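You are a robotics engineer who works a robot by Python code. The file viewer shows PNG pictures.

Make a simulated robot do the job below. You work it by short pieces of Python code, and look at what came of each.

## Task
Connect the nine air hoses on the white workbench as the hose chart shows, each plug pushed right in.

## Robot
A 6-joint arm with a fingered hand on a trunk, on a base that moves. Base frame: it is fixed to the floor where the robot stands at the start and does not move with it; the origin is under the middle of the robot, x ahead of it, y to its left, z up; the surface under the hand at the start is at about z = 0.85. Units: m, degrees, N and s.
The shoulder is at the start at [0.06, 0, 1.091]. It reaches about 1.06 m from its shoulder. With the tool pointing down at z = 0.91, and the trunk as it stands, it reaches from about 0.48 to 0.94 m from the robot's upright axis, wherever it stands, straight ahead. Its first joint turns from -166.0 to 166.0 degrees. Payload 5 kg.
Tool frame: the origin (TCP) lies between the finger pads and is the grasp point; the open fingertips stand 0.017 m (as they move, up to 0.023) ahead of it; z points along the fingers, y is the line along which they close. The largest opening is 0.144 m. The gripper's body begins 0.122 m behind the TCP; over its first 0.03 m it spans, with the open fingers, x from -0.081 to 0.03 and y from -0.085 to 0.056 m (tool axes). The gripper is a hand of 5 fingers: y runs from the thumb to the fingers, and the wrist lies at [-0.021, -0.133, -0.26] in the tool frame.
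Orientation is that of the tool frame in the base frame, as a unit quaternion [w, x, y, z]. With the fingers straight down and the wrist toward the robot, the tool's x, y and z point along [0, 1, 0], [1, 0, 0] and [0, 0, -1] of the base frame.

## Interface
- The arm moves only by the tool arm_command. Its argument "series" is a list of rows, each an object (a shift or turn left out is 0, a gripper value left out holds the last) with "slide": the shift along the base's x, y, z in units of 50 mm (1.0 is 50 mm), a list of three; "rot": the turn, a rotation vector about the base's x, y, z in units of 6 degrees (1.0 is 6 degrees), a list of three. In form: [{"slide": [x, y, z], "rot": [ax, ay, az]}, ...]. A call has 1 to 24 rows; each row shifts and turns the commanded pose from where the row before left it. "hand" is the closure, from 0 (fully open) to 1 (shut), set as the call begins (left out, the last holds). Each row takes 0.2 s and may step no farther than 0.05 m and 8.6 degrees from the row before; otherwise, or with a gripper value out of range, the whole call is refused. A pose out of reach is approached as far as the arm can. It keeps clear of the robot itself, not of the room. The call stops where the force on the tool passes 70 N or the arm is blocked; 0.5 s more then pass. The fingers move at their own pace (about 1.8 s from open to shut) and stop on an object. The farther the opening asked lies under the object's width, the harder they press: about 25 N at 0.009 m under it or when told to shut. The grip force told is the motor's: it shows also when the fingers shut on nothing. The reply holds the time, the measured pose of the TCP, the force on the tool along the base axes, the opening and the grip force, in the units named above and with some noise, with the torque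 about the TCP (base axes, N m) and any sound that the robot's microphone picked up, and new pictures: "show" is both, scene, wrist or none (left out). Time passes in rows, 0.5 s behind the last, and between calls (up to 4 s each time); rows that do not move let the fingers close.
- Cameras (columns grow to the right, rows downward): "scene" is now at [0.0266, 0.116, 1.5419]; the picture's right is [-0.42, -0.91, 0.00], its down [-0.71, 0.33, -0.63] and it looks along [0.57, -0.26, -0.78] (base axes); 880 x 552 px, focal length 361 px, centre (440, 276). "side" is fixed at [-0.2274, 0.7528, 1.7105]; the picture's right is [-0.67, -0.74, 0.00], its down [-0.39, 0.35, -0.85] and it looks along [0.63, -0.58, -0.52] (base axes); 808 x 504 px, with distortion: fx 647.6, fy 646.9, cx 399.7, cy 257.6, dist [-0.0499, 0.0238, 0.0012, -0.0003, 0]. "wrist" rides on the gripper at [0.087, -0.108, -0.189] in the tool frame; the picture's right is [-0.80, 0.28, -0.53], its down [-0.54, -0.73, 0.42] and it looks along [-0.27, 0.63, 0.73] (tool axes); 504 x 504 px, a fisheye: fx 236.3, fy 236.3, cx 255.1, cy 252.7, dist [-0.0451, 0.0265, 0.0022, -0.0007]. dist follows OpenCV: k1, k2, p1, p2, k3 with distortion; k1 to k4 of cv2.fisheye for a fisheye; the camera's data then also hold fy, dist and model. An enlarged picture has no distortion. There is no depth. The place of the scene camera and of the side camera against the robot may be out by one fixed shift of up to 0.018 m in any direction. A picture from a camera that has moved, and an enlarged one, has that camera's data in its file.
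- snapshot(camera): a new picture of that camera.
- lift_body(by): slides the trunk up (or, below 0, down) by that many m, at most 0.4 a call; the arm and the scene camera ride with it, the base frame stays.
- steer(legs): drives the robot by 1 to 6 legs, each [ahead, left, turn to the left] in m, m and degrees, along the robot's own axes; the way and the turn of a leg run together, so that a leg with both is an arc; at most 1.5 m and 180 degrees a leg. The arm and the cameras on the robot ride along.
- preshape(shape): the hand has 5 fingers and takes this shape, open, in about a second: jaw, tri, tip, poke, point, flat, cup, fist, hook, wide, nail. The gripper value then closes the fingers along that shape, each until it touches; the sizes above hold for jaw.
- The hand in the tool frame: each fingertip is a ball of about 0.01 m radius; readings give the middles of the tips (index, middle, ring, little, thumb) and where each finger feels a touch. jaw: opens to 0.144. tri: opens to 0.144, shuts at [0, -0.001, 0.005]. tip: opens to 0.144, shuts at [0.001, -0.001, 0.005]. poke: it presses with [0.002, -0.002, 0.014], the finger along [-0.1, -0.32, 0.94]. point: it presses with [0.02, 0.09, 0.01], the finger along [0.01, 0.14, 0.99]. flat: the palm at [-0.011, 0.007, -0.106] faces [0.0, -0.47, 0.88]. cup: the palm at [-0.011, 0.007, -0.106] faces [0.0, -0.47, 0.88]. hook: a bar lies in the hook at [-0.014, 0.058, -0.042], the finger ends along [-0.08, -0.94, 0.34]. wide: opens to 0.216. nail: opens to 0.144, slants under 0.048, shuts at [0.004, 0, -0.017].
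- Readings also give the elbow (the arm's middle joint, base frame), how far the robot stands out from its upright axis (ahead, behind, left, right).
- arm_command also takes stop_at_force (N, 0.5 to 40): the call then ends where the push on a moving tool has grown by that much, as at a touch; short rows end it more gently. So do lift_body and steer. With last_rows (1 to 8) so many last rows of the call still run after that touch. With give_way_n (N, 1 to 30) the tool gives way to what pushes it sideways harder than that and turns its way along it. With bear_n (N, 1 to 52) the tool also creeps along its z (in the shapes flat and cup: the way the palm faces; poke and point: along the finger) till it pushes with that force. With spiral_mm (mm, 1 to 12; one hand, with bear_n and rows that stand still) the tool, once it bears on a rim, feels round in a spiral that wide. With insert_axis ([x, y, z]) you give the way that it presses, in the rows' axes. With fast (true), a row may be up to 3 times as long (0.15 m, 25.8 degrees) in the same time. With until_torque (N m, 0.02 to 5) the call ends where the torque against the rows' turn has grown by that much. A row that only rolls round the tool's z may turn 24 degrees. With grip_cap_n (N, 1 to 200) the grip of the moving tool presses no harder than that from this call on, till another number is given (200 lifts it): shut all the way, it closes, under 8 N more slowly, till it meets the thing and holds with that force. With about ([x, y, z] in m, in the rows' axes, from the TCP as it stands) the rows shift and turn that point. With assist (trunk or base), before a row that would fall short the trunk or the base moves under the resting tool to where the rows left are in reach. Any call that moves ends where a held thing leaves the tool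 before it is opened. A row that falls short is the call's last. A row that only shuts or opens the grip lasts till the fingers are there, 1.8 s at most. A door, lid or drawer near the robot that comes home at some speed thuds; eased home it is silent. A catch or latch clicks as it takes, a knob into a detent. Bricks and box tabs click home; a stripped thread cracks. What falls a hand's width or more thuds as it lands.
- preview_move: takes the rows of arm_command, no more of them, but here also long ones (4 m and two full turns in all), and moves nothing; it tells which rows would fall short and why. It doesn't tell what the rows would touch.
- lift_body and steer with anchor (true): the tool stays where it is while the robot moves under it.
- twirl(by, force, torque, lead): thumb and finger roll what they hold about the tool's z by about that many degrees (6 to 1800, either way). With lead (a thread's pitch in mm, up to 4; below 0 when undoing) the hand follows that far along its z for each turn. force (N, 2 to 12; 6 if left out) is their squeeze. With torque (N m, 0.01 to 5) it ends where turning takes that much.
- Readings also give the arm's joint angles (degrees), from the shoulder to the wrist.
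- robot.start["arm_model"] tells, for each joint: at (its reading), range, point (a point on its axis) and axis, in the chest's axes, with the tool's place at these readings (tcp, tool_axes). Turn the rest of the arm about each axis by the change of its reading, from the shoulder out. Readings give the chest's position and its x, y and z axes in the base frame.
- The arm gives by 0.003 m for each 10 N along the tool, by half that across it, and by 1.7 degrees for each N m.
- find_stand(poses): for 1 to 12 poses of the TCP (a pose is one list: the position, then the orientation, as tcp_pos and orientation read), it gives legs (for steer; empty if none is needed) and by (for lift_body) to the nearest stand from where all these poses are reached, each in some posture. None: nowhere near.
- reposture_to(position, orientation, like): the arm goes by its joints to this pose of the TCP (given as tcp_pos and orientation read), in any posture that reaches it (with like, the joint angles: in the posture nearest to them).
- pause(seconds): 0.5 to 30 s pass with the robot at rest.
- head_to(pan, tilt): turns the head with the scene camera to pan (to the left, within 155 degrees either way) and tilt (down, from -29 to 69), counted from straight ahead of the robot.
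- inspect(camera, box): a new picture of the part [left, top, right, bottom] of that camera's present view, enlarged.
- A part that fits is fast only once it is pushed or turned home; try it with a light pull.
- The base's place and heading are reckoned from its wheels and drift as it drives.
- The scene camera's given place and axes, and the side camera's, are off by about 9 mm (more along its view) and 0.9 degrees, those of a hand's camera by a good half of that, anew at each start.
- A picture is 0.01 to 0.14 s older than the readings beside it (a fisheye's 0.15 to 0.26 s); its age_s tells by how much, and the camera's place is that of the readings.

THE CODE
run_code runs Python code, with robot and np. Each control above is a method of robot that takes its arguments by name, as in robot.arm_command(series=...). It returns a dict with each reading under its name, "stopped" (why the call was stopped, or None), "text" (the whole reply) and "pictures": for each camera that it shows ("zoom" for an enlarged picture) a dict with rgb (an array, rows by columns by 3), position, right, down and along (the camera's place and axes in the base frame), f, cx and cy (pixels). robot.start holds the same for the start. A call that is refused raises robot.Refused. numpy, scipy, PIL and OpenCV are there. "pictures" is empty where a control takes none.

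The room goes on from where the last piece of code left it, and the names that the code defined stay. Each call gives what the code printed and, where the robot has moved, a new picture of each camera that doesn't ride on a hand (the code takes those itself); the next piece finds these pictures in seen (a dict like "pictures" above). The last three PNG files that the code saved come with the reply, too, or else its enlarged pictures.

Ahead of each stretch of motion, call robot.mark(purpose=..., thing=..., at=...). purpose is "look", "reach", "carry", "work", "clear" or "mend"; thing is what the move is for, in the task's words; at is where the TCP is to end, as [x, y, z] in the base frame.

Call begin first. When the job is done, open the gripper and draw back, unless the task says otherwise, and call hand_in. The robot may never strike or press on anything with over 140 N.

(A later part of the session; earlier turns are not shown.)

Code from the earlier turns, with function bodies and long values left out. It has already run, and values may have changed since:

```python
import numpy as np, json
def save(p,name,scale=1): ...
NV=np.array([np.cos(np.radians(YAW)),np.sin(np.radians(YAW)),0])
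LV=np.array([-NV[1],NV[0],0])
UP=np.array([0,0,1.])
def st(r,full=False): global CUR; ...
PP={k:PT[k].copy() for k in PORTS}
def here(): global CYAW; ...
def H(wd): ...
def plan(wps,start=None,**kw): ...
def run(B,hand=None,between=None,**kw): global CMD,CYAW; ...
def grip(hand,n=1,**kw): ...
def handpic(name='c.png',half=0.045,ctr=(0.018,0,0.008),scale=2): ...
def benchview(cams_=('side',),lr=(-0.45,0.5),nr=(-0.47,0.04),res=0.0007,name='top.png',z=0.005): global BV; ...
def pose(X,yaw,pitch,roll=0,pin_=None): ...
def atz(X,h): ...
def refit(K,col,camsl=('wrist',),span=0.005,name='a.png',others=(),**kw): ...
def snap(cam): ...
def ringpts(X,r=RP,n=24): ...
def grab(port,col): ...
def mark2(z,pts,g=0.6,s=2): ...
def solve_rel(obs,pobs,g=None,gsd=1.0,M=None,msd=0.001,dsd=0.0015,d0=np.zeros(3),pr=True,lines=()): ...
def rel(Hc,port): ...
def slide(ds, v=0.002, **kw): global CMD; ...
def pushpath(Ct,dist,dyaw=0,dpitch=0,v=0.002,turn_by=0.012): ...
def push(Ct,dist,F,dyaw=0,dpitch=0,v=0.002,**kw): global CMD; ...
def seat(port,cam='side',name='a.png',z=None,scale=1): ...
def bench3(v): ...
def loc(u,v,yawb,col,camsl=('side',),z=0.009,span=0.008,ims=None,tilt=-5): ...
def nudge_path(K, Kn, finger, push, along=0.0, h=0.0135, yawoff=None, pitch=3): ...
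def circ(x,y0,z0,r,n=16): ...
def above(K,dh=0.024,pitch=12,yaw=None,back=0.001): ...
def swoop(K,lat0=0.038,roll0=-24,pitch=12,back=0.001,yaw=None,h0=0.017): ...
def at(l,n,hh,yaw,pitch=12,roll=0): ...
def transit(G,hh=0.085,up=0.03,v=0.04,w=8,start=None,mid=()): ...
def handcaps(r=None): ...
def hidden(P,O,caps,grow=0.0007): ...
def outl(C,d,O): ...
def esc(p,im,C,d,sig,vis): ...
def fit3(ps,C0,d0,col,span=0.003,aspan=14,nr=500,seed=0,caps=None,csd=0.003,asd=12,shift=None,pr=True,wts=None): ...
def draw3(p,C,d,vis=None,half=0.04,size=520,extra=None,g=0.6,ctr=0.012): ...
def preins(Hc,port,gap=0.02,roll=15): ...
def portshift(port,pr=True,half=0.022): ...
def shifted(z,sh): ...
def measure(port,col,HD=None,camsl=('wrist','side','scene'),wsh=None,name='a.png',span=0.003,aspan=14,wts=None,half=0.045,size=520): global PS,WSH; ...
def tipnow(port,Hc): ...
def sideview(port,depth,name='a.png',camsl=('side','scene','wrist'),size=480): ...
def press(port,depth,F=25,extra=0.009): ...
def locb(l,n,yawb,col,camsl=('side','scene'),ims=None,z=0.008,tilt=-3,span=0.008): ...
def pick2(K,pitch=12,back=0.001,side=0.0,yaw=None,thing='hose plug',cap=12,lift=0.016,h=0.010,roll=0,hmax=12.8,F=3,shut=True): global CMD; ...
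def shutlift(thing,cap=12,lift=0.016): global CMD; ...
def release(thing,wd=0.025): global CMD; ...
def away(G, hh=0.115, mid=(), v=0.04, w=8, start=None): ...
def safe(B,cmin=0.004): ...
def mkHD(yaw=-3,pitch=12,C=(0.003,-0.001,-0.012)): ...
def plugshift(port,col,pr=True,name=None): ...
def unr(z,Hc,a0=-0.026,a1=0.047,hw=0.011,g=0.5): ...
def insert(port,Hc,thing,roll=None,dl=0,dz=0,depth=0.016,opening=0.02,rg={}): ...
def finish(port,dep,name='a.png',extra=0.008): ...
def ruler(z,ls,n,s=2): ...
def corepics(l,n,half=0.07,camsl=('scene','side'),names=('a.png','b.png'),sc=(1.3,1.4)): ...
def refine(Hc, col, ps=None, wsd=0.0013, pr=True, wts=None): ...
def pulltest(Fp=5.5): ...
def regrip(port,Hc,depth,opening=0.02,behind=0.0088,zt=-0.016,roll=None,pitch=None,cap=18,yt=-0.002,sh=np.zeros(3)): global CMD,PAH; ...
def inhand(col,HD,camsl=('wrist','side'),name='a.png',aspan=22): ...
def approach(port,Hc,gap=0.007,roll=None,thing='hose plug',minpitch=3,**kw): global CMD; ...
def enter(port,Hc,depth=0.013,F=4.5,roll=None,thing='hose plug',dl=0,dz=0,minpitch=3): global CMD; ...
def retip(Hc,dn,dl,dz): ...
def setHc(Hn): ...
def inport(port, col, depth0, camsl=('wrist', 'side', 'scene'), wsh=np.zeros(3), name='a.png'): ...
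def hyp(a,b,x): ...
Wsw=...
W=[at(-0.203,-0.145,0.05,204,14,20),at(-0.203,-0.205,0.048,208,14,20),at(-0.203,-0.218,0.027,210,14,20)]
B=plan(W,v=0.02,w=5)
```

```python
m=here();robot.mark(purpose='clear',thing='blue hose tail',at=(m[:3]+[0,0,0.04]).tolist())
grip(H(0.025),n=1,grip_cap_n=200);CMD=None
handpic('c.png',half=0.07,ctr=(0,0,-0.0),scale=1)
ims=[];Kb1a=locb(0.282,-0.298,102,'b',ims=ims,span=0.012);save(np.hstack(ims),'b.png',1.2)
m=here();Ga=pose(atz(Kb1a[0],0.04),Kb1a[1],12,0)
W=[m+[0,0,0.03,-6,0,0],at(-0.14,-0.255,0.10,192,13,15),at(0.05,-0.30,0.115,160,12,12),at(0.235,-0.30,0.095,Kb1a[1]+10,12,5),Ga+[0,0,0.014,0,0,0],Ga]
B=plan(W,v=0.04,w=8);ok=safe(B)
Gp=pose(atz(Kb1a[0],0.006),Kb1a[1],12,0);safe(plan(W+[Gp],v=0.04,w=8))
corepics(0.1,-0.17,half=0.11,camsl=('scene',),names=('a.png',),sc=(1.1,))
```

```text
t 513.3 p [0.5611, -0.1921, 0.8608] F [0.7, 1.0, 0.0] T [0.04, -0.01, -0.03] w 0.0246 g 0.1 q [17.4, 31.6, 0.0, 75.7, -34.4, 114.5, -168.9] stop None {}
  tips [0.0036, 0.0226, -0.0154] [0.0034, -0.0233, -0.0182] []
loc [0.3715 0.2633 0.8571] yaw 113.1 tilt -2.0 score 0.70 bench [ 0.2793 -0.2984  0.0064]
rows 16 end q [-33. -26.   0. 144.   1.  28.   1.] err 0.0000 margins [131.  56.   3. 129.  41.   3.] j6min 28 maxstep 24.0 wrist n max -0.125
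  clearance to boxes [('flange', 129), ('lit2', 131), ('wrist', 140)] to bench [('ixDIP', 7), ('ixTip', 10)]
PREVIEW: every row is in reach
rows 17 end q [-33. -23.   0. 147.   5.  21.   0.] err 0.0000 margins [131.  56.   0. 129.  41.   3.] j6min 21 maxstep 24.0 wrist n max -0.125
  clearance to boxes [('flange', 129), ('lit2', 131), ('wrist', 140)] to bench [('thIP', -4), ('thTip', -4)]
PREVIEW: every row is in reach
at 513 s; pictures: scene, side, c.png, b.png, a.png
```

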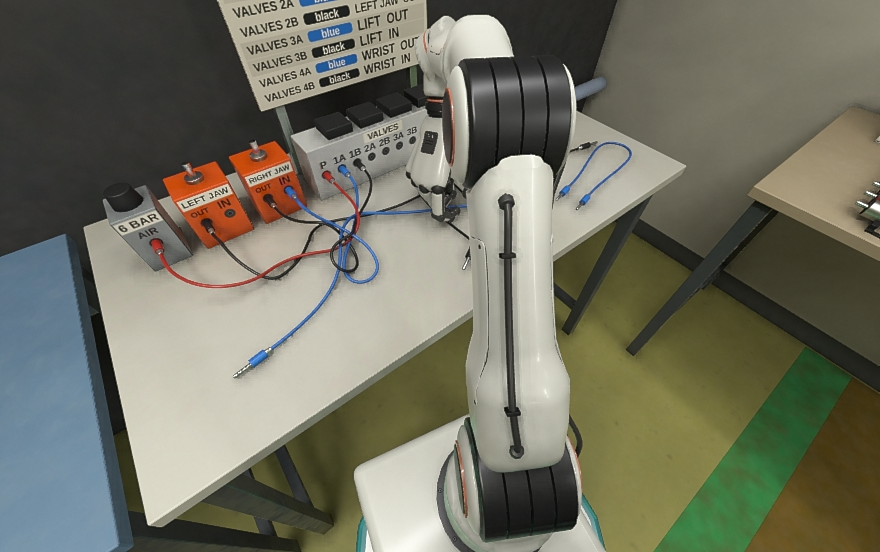

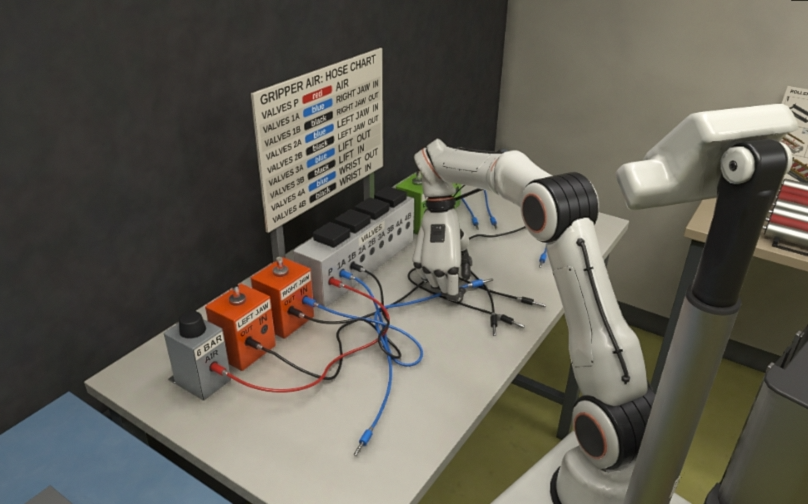

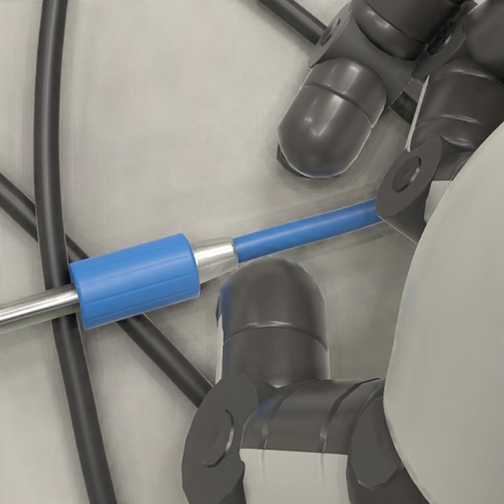

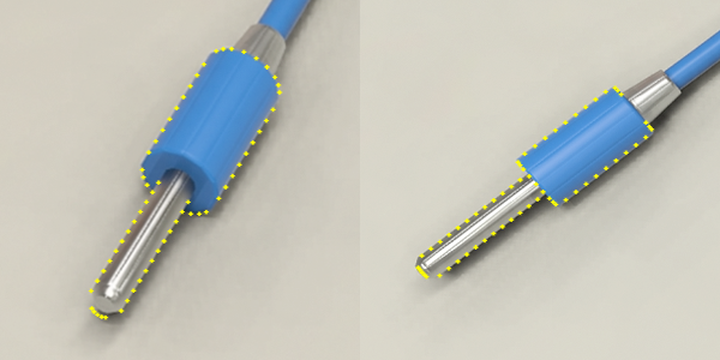

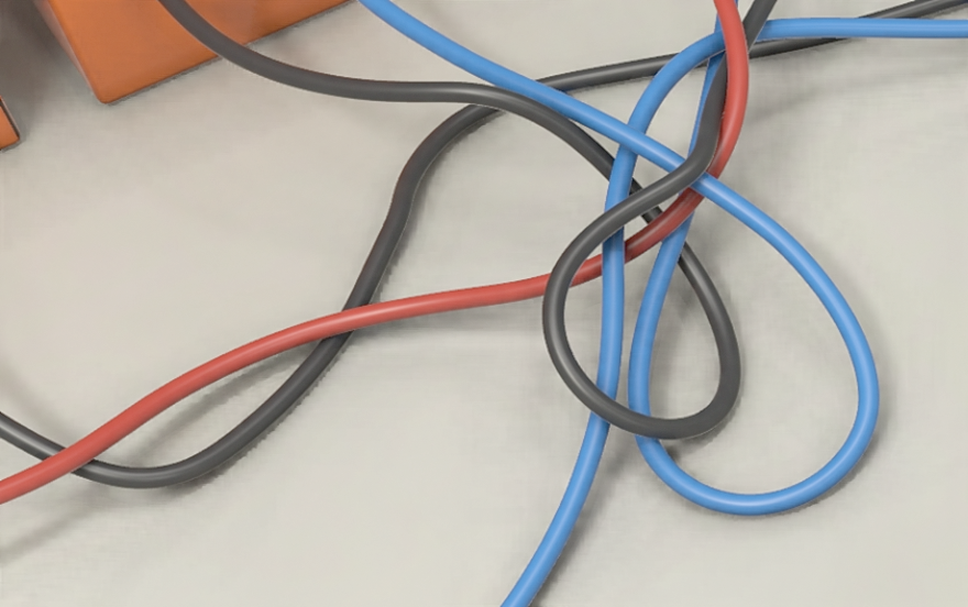

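```python
Ga=pose(atz(Kb1a[0],0.04),123,12,3)
W=[m+[0,0,0.03,-6,0,0],at(-0.14,-0.255,0.10,194,13,15),at(0.05,-0.30,0.115,166,12,12),at(0.235,-0.30,0.095,133,12,7),Ga+[0,0,0.014,0,0,0],Ga]
B=plan(W,v=0.04,w=8)
Gp=pose(atz(Kb1a[0],0.006),123,12,1)
if safe(plan(W+[Gp],v=0.04,w=8)):
    robot.mark(purpose='reach',thing='blue hose plug for LEFT JAW IN',at=Ga[:3].tolist())
    r=run(B)
    Kb1a=refit(Kb1a,'b')
```

```text
rows 17 end q [-28. -20.   0. 144.  25.  27. -34.] err 0.0000 margins [136.  60.   3. 129.  41.   3.] j6min 27 maxstep 17.0 wrist n max -0.125
  clearance to boxes [('flange', 129), ('lit2', 131), ('lit', 140)] to bench [('thTip', -4), ('ixTip', -4)]
PREVIEW: every row is in reach
t 517.0 p [0.3687, 0.2645, 0.8728] F [0.0, -0.7, 1.2] T [0.03, 0.02, 0.0] w 0.0249 g 0.1 q [-28.6, -22.2, 0.0, 139.8, 14.5, 35.9, -26.1] stop None {}
  err mm [-2.9  1.1 -1. ] deg [-0.27 -0.04  0.27]
refit [0.3704 0.2638 0.8571] 113.7 -0.9 score 0.52 moved mm [-1.1  0.5  0. ] bench [ 0.2801 -0.2993  0.0064]
at 517 s; pictures: scene, side, a.png
```

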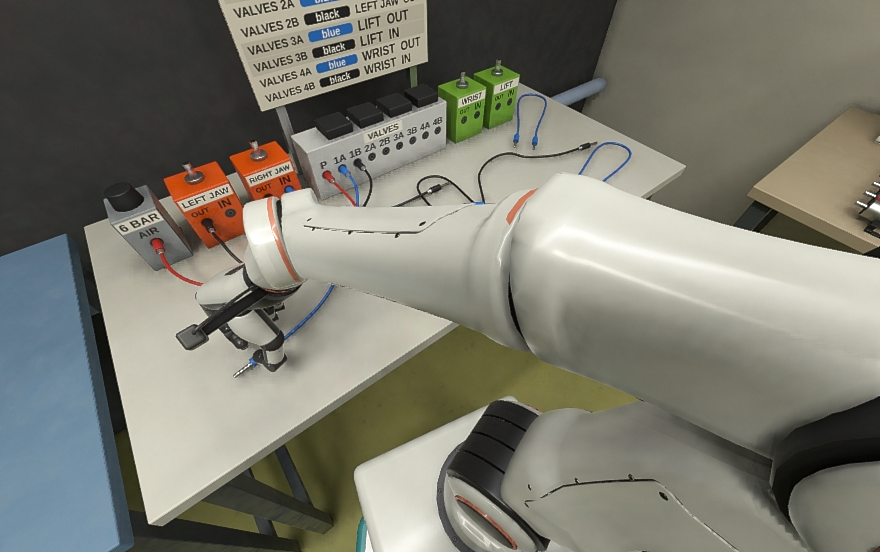

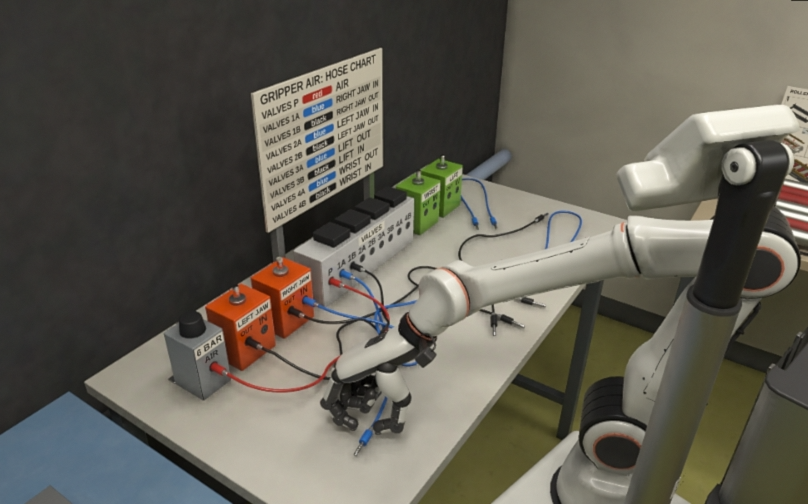

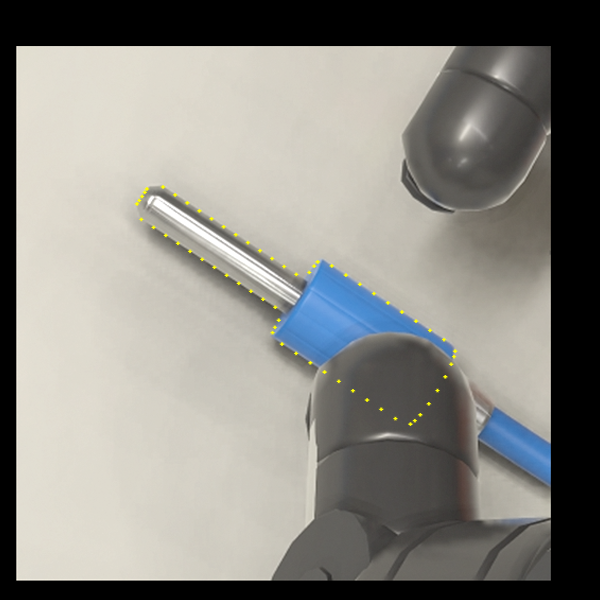

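```python
ok=pick2(Kb1a,pitch=14,back=0.002,yaw=122,roll=0.5,thing='blue hose plug for LEFT JAW IN')
handpic('b.png',half=0.04,ctr=(0.012,-0.005,-0.012),scale=1)
HD=mkHD(-1,11,C=(0.005,-0.001,-0.014))
G=preins(HD,'LJI',gap=0.024,roll=17)+[0,0,0.003,0,0,0];print(G)
W=[at(0.295,-0.275,0.06,110,16,12),at(0.30,-0.19,0.105,72,18,22),at(0.25,-0.115,0.12,36,17,20),G+np.r_[-0.012*NV+0.03*UP+0.006*LV,5,2,1],G]
B=plan(W,v=0.018,w=4.5);safe(B)
```

```text
t 519.5 p [0.374, 0.2623, 0.8441] F [0.2, -0.6, 0.3] T [0.03, -0.02, -0.01] w 0.0249 g 0.1 q [-26.1, -20.9, 0.0, 144.6, 30.9, 28.2, -39.0] stop stopped in row 9: the force on the tool changed by as much as was asked; the commanded pose now lies on the row's line, as far along as the tool got {'touch': [[-0.0027, 0.016, -0.0069], None, None, None, None]}
  >> ['touch: [[-0.0027, 0.016, -0.0069], -, -, -, -]']
  tip heights [9.4, 11.9] pinch off [ 2.3 -0.8]
t 521.7 p [0.3743, 0.2629, 0.8418] F [0.1, -0.1, 3.9] T [-0.06, 0.01, 0.04] w 0.0107 g 5.2 q [-26.1, -20.7, 0.0, 144.7, 31.4, 28.0, -39.2] stop None {'touch': [[0.0027, 0.0062, -0.0132], None, None, None, [0.0008, -0.0085, -0.0137]]}
  tips [0.0051, 0.014, -0.0163] [0.003, -0.0183, -0.0185] ['touch: [[0.0027, 0.0062, -0.0132], -, -, -, [0.0008, -0.0085, -0.0137]]']
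t 523.1 p [0.3751, 0.2631, 0.8575] F [0.0, 0.6, -0.7] T [-0.01, -0.01, 0.04] w 0.0077 g 12.1 q [-26.1, -22.2, 0.0, 143.5, 27.3, 30.6, -36.2] stop None {'touch': [[0.0044, 0.0063, -0.0142], None, None, None, [0.0016, -0.0078, -0.0159]]}
  >> ['touch: [[0.0044, 0.0063, -0.0142], -, -, -, [0.0016, -0.0078, -0.0159]]']
  err mm [ 0.8  0.2 -0.3] deg [0.12 0.05 0.14]
[ 0.6113  0.2475  0.8974 12.1343 10.6943 16.9973]
rows 28 end q [-31.  18.   0.  89. -48.  85.  96.] err 0.0000 margins [130.  62.   4. 116.  79.  76.] j6min 30 maxstep 10.0 wrist n max -0.136
  clearance to boxes [('thenar', 55), ('thTip', 57), ('thIP', 58)] to bench [('thIP', 13), ('thTip', 14)]
PREVIEW: every row is in reach
at 523 s; pictures: scene, side, a.png, b.png
```

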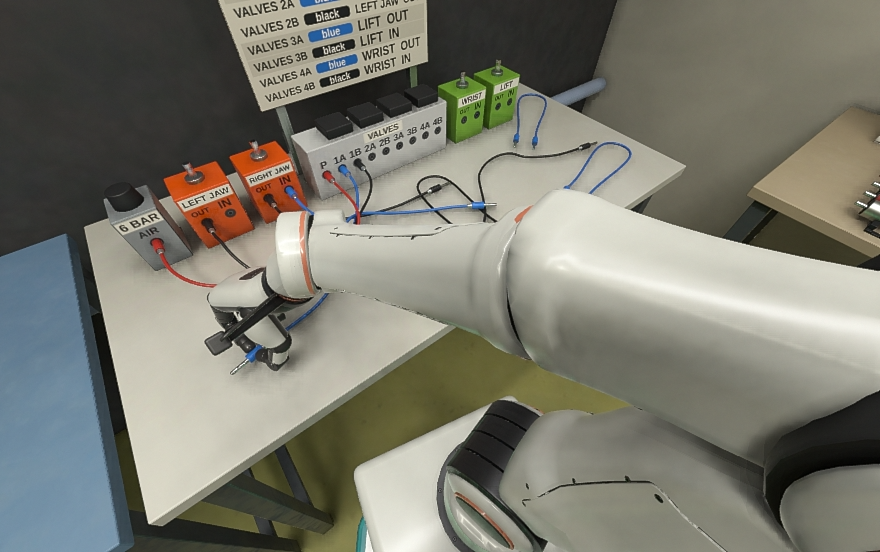

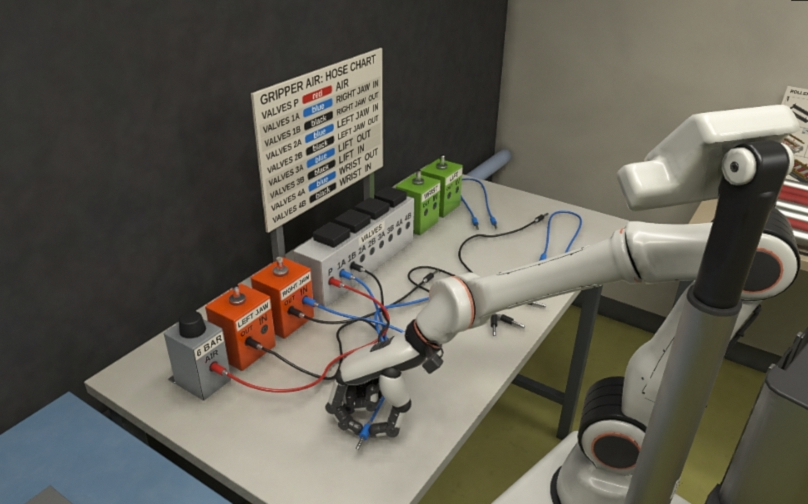

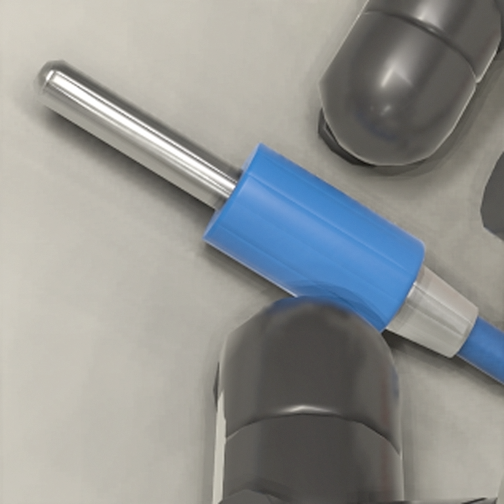

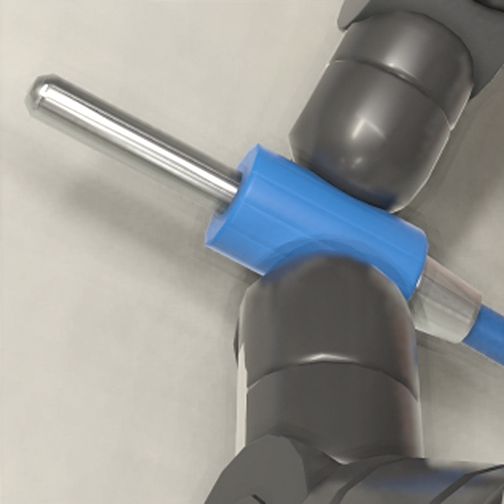

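```python
robot.mark(purpose='carry',thing='blue hose plug to LEFT JAW IN',at=G[:3].tolist())
r=run(B,grip_cap_n=17)
sh,sc,_=plugshift('LJO','k')
Hc=measure('LJI','b',HD,camsl=('wrist','side','scene'),wsh=sh if sc>0.4 else np.zeros(3))
```

```text
t 526.6 p [0.4754, 0.3118, 0.9416] F [-0.1, 0.4, -0.6] T [0.03, -0.02, 0.0] w 0.0071 g 17.0 q [-33.1, -4.4, 0.0, 111.4, -21.7, 60.8, 49.9] stop None {'touch': [[0.0045, 0.0061, -0.0141], None, None, None, [0.0019, -0.0085, -0.0164]]}
  >> ['touch: [[0.0045, 0.0061, -0.0141], -, -, -, [0.0019, -0.0085, -0.0164]]']
t 530.5 p [0.609, 0.2455, 0.8992] F [0.1, 0.1, 0.6] T [-0.03, -0.01, 0.01] w 0.007 g 16.8 q [-31.0, 17.8, 0.0, 90.0, -47.9, 85.0, 96.4] stop None {'touch': [[0.0035, 0.0064, -0.0144], None, None, None, [0.0037, -0.0083, -0.0155]]}
  >> ['touch: [[0.0035, 0.0064, -0.0144], -, -, -, [0.0037, -0.0083, -0.0155]]']
  err mm [-2.3 -2.   1.8] deg [0.36 0.18 0.18]
plugshift LJO n -2.6 s 0.8 score 0.85 n,l,z [-2.6  0.8 -0. ]
   side port off l 0.0 z -0.1 (0.99)
fit3 C [ 0.0081 -0.0008 -0.0102] yaw -0.0 pitch 8.7 scores [0.62, 0.15, 0.19] alt [(0.029, [-2.1, -0.3, 0.8]), (0.032, [-0.0, -0.9, -3.6])]
  tip n,l,z [-23.   -1.7   3.3] axis yaw -1.3 tilt 2.1
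at 531 s; pictures: scene, side, a.png
```

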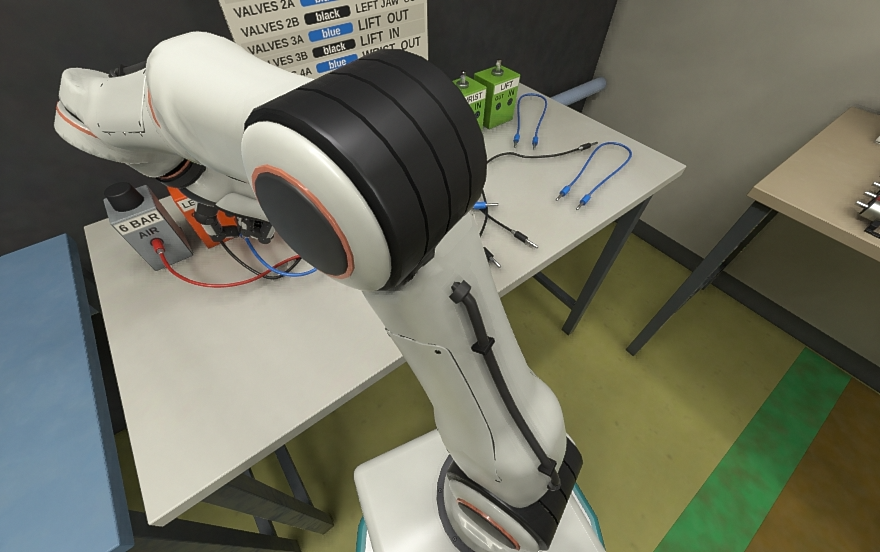

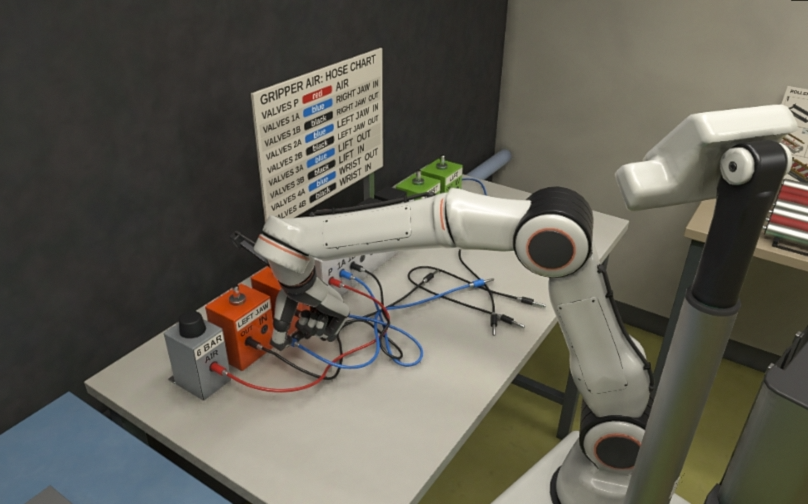

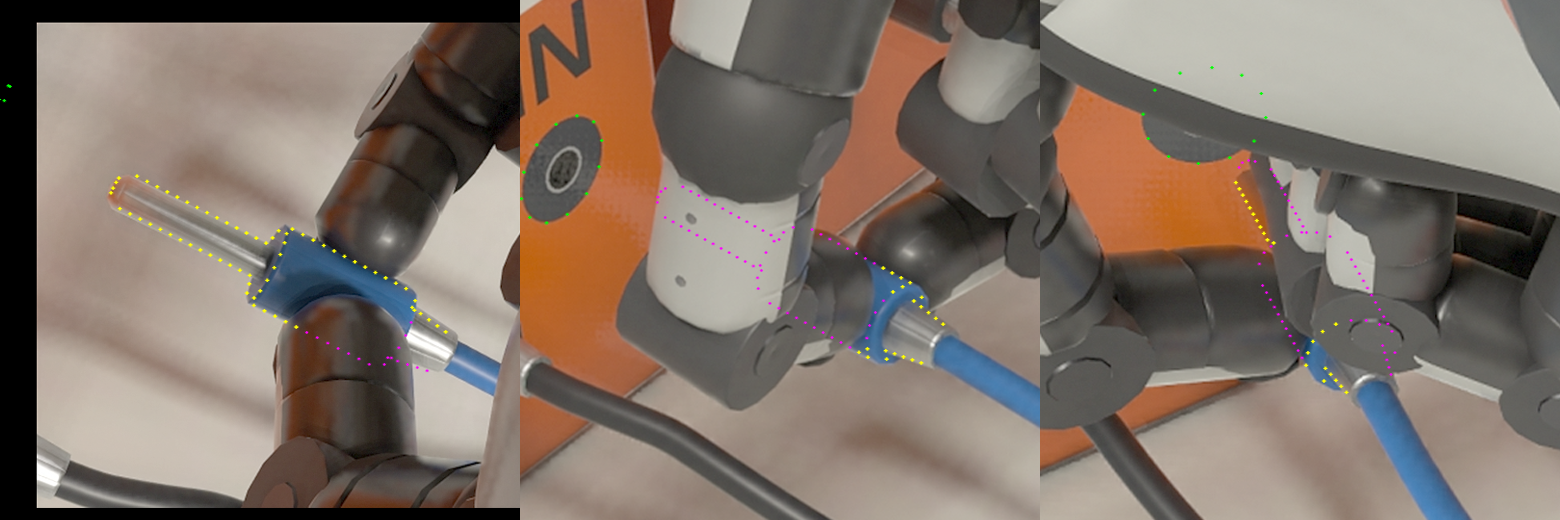

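```python
for st_ in(Hc,retip(Hc,-1.5,-0.6,-2.5)):
    Hn=refine(st_,'b',wsd=0.0015);Hn['e']=rel(Hn,'LJI')
save(np.vstack([unr(z,Hn,a1=0.052) for z in Hn['ps']]),'a.png',0.85)
sh_,sc_,_=plugshift('LJO','k',name='b.png');plugshift('RJO','k');
```

```text
refine C [ 0.0079 -0.0005 -0.0096] yaw 2.0 pitch 11.7 wrist shift n,l,z [-0.7 -0.1 -0.1] scores [0.57, 0.17, 0.18]
  tip n,l,z [-23.9  -2.7  -0.1] axis yaw -2.3 tilt -1.4
refine C [ 0.0078 -0.0003 -0.0093] yaw 2.0 pitch 11.9 wrist shift n,l,z [-0.5 -0.1  0.1] scores [0.57, 0.17, 0.18]
  tip n,l,z [-23.7  -2.7  -0.3] axis yaw -2.3 tilt -1.5
plugshift LJO n -2.6 s 0.8 score 0.84 n,l,z [-2.6  0.8 -0. ]
plugshift RJO n -2.2 s 0.3 score 0.82 n,l,z [-2.2  0.2 -0.1]
at 531 s; pictures: a.png, b.png
```

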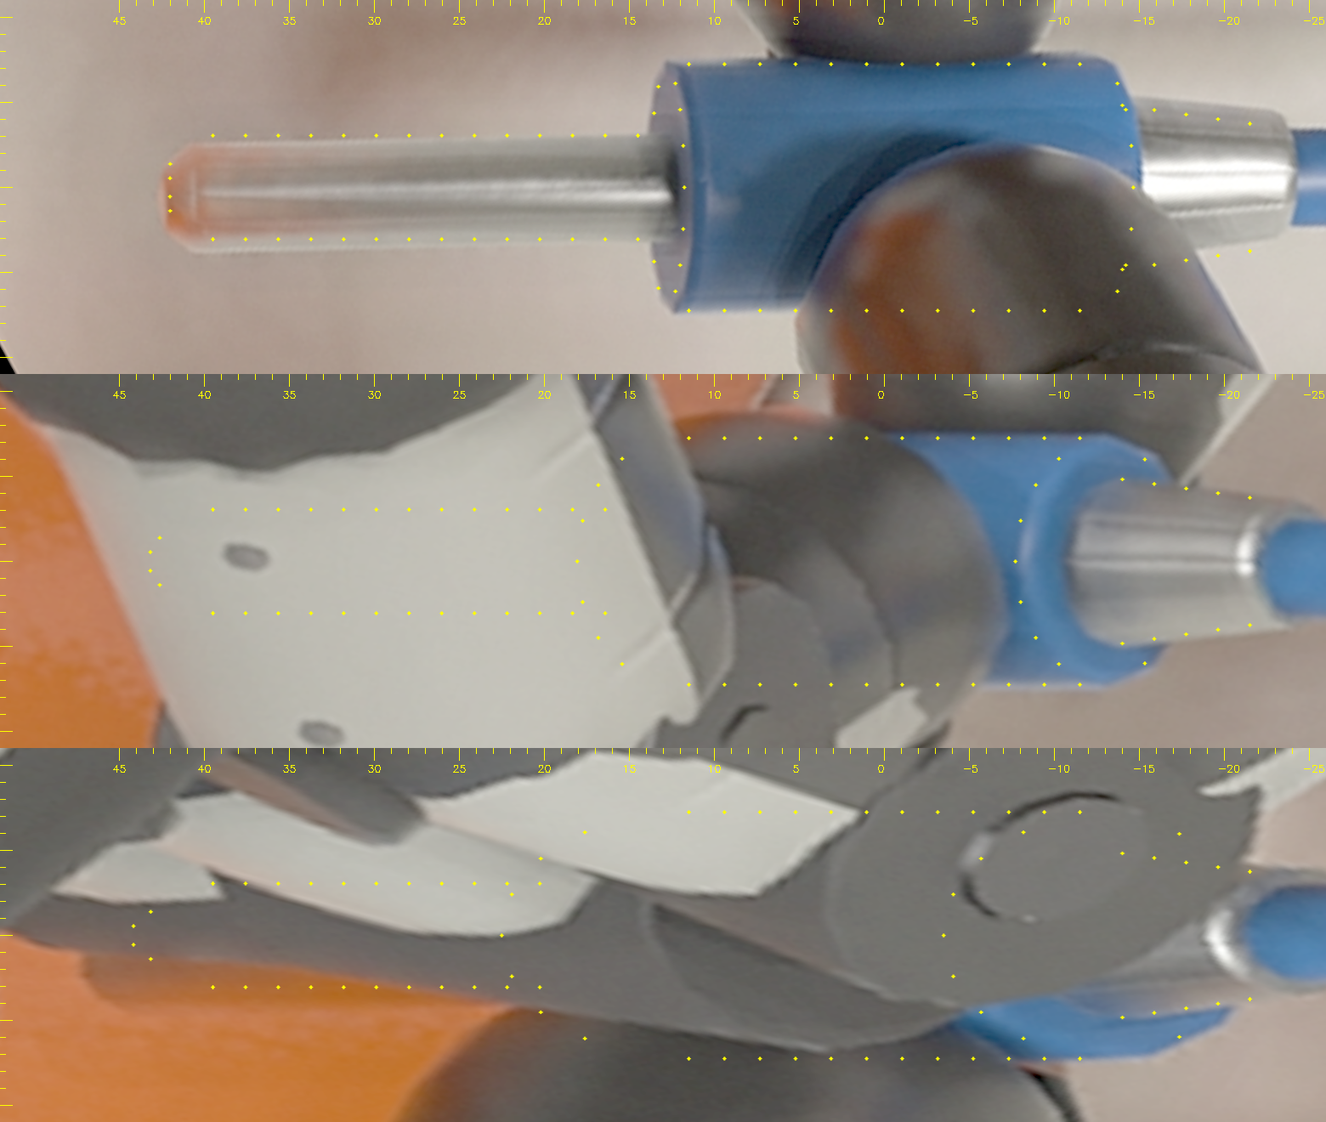

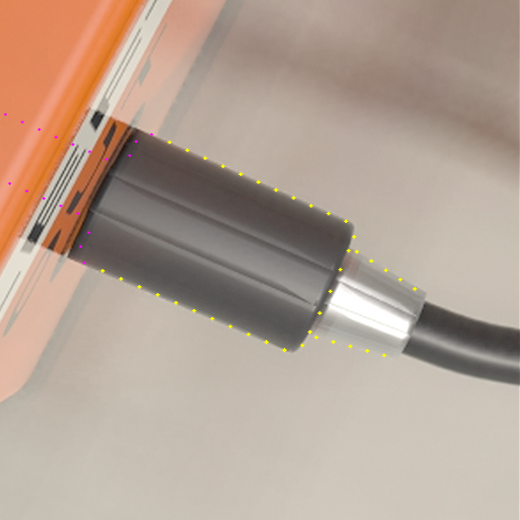

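```python
Hm=setHc(retip(Hc,0,0.1,-0.6));Hm['e']=rel(Hm,'LJI')
e=enter('LJI',Hm,depth=0.016,F=7,roll=18,thing='blue hose plug',dz=-0.0003)
sideview('LJI',e[0]/1000)
```

```text
tip n,l,z [-23.   -1.6   2.7] axis yaw -1.2 tilt 1.5
t 534.0 p [0.6443, 0.2553, 0.8973] F [0.0, -1.6, 1.6] T [0.06, -0.03, -0.01] w 0.0064 g 15.4 q [-29.4, 24.1, 0.0, 81.0, -47.1, 88.1, 90.7] stop stopped in row 12: the force on the tool changed by as much as was asked; the commanded pose now lies on the row's line, as far along as the tool got {'touch': [[0.003, 0.0049, -0.0118], None, None, None, [0.0023, -0.0083, -0.0119]]}
  >> ['touch: [[0.003, 0.0049, -0.0118], -, -, -, [0.0023, -0.0083, -0.0119]]']
  tip n,l,z [14.   0.5 -0.6] F n,l,z [-0.4 -1.6  1.6]
at 534 s; pictures: scene, side, a.png
```

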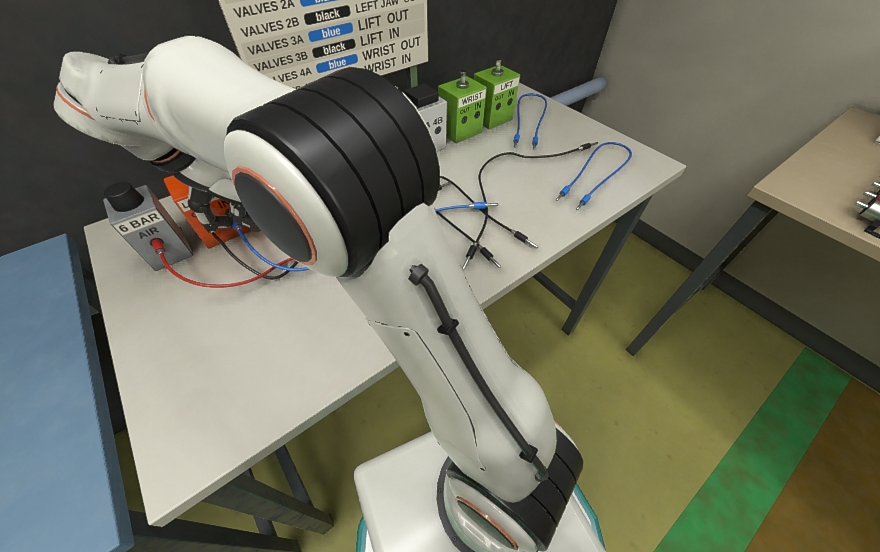

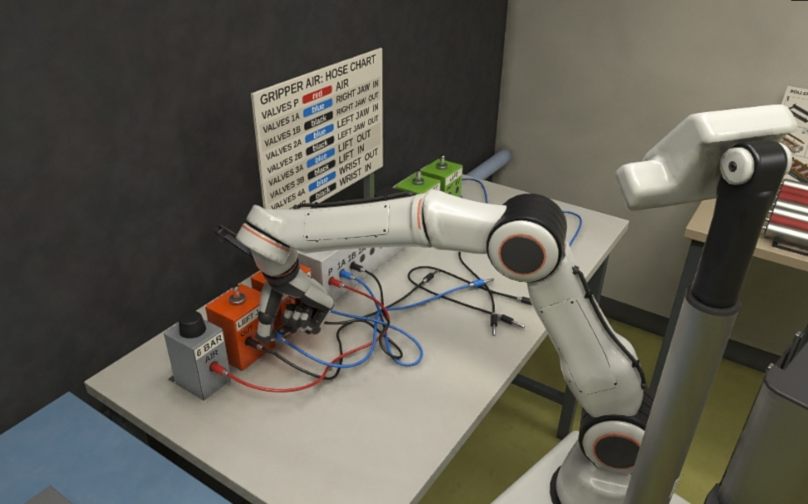

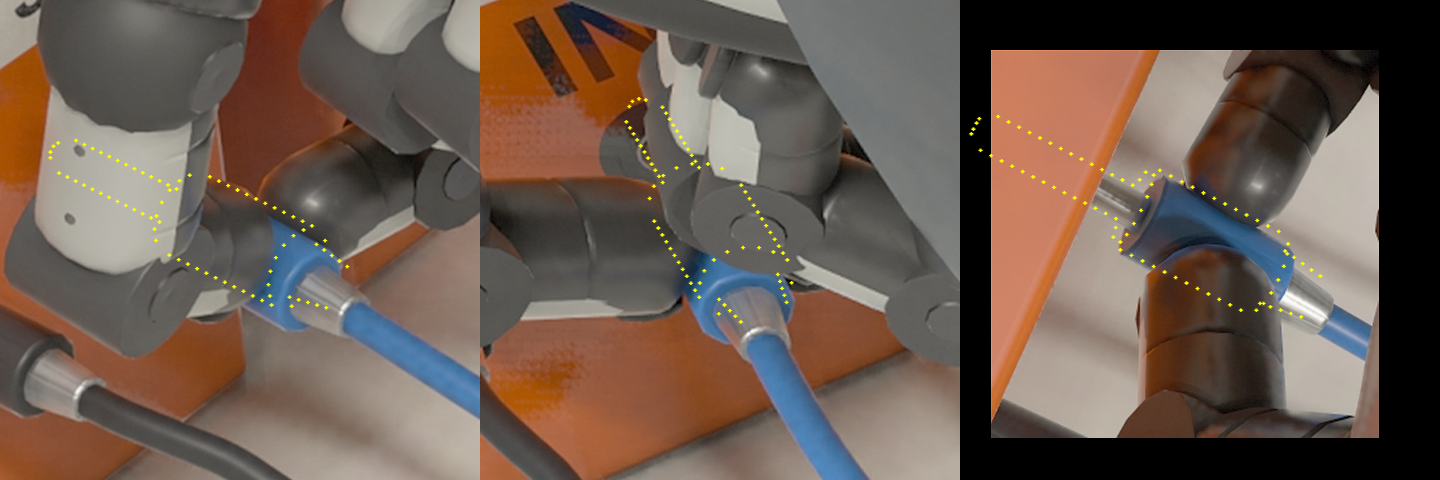

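```python
import inspect as _i
print(here(), CUR['wrist_force'], sh)
dep,Cp,dp=inport('LJI','b',0.011,wsh=sh)
print(tipnow('LJI',Hm))
```

```text
[ 0.6443  0.2553  0.8973 13.0228  9.2178 18.1343] [0.0, -1.6, 1.6] [-0.0027  0.0002 -0.    ]
inport depth 8.8 yaw -2.4 tilt 1.8 centre off l,z [ 1.5 -1.1] [np.float64(0.48), np.float64(0.48), np.float64(0.48), np.float64(0.46)]
  tip n,l,z [14.   0.5 -0.6] F n,l,z [-0.4 -1.6  1.6]
[13.9642  0.5444 -0.5936]
at 534 s; pictures: a.png
```

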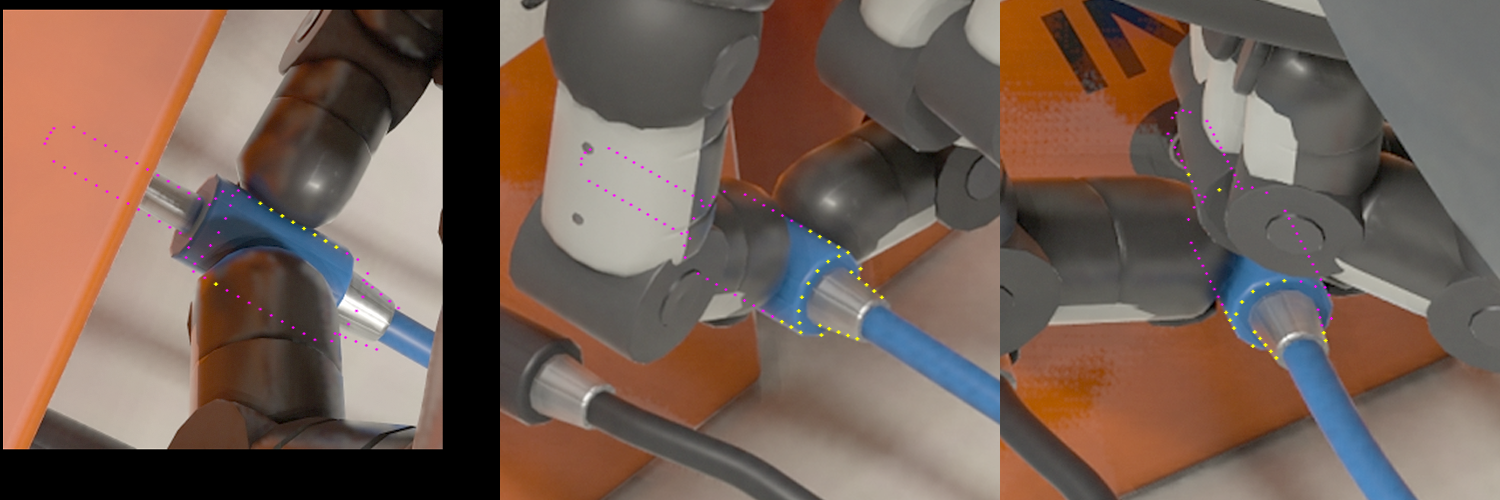

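```python
sideview('LJO',0.0294,name='b.png')
sideview('LJI',0.010,name='a.png')
```

```text
at 534 s; pictures: b.png, a.png
```

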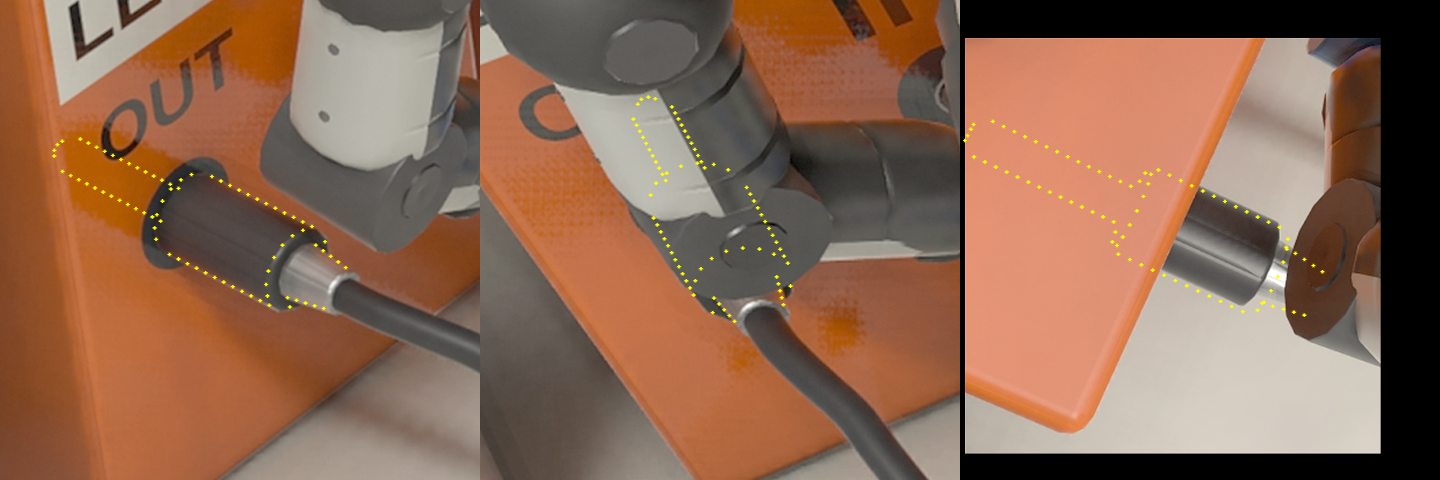

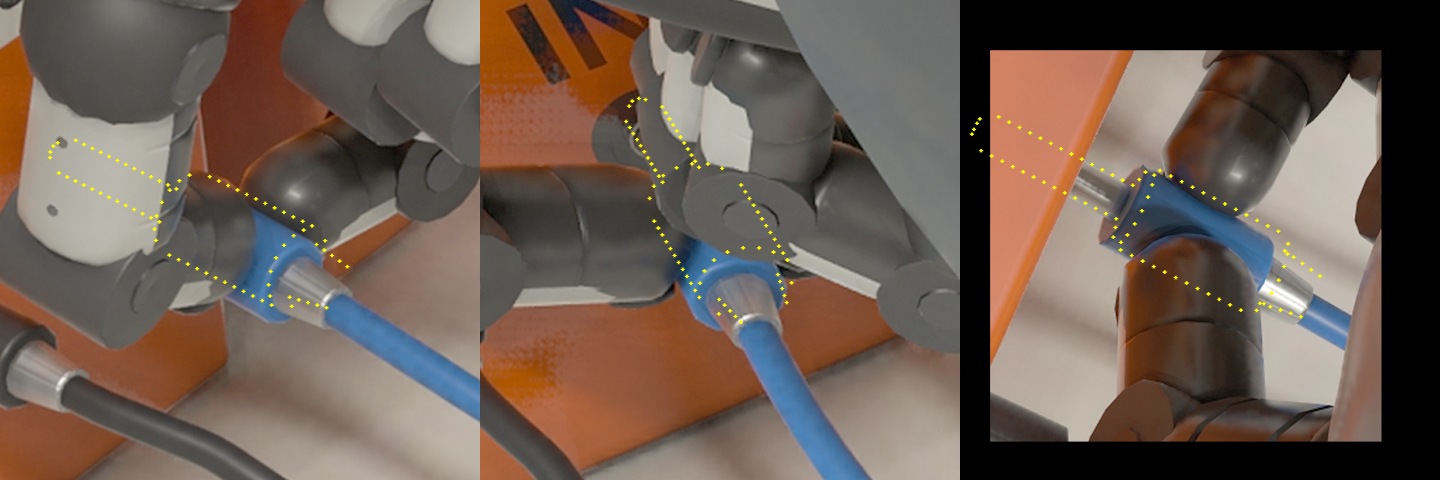

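```python
robot.mark(purpose='work',thing='blue hose plug into LEFT JAW IN',at=(here()[:3]+0.006*NV+[0,0,0.002]).tolist())
r=slide([(0,-0.0012,0.0022),(0.006,0,0)],v=0.002,stop_at_force=6)
print(tipnow('LJI',Hm))
sideview('LJI',0.015,name='a.png')
```

```text
t 535.7 p [0.6478, 0.2567, 0.8976] F [1.7, 0.1, -0.2] T [0.03, 0.01, -0.01] w 0.0061 g 16.9 q [-29.2, 24.5, 0.0, 80.2, -47.2, 88.5, 90.2] stop stopped in row 5: the force on the tool changed by as much as was asked; the commanded pose now lies on the row's line, as far along as the tool got {'touch': [[0.0023, 0.0049, -0.0115], None, None, None, [0.0008, -0.0075, -0.0093]]}
  >> ['touch: [[0.0023, 0.0049, -0.0115], -, -, -, [0.0008, -0.0075, -0.0093]]']
  moved n,l,z [3.7 0.6 0.3] F n,l,z [ 1.7 -0.3 -0.2]
  tip n,l,z [17.7  1.1 -0.3] F n,l,z [ 1.7 -0.3 -0.2]
[17.6912  1.1094 -0.2936]
at 536 s; pictures: scene, side, a.png
```

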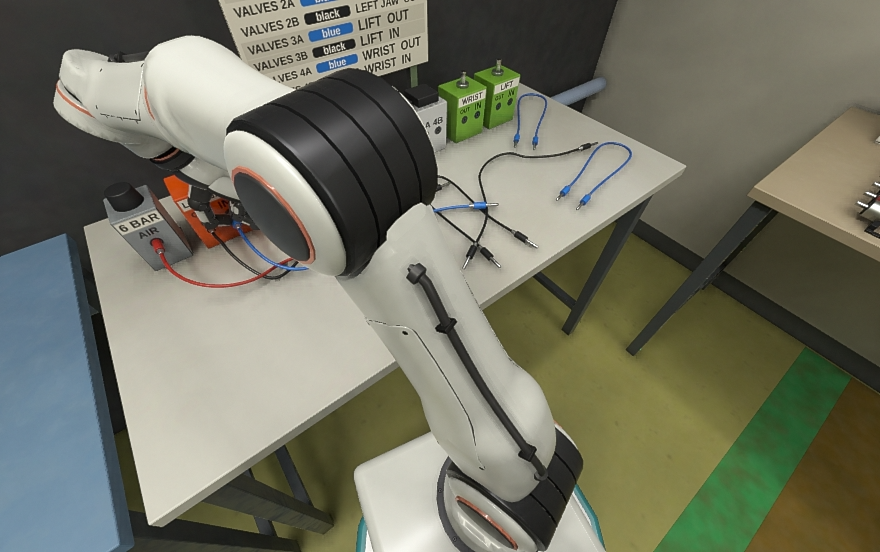

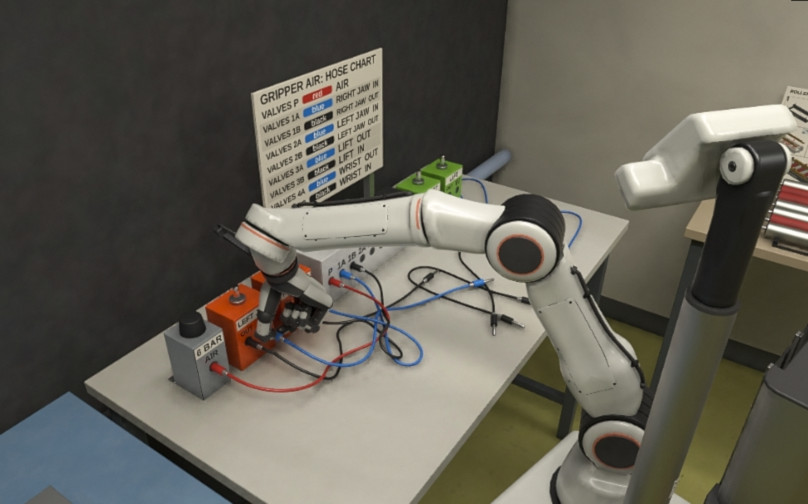

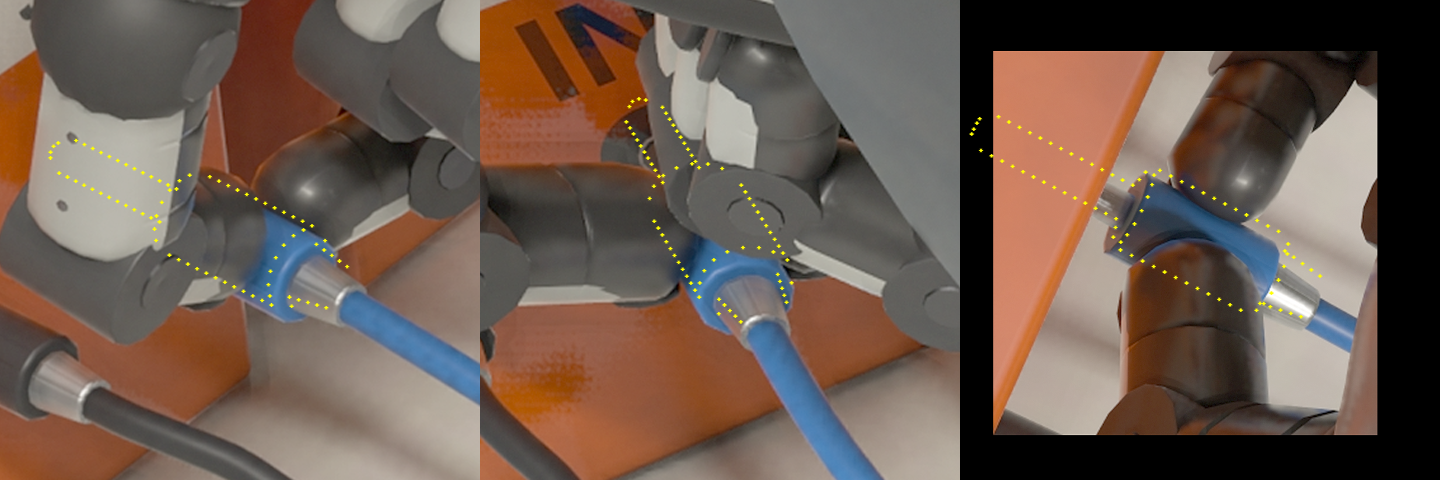

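```python
dep,Cp,dp=inport('LJI','b',0.012,wsh=sh)
print(CUR['wrist_force'], CUR['tcp_pos'])
```

```text
inport depth 11.1 yaw -1.6 tilt 0.8 centre off l,z [ 1.  -0.5] [np.float64(0.51), np.float64(0.51), np.float64(0.51), np.float64(0.51)]
[1.7, 0.1, -0.2] [0.6478, 0.2567, 0.8976]
at 536 s; pictures: a.png
```

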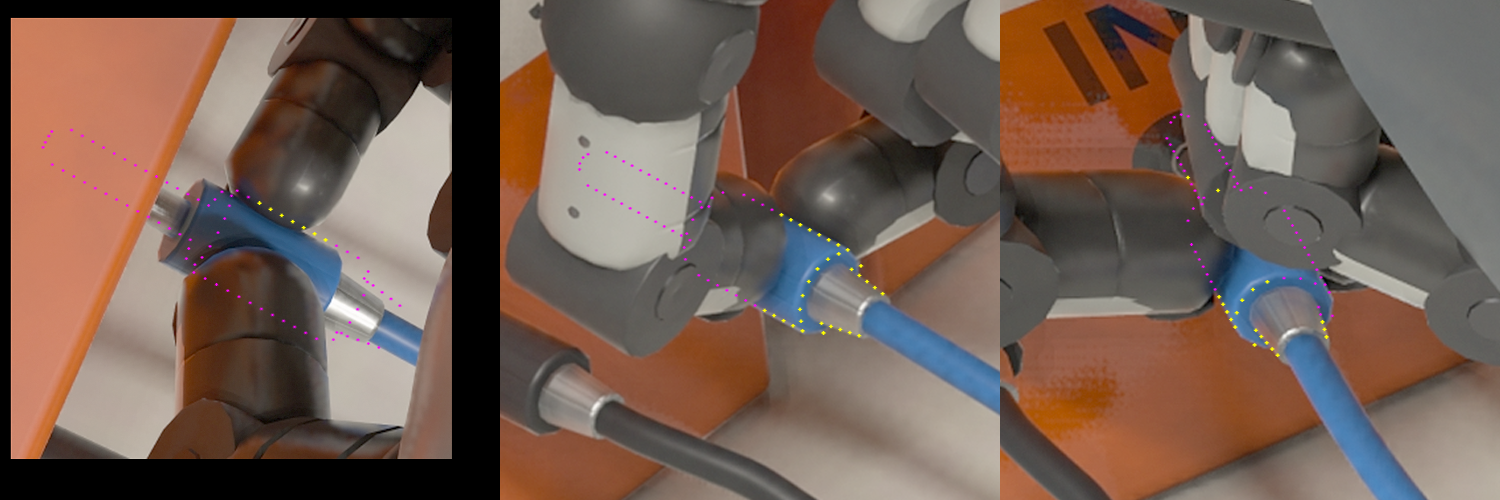

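```python
z=snap('wrist');print(np.array([NV,LV,UP])@(z['position']-PP['LJI']))
```

```text
[0.0256 0.0445 0.2117]
at 536 s; pictures: none, as the robot has not moved
```

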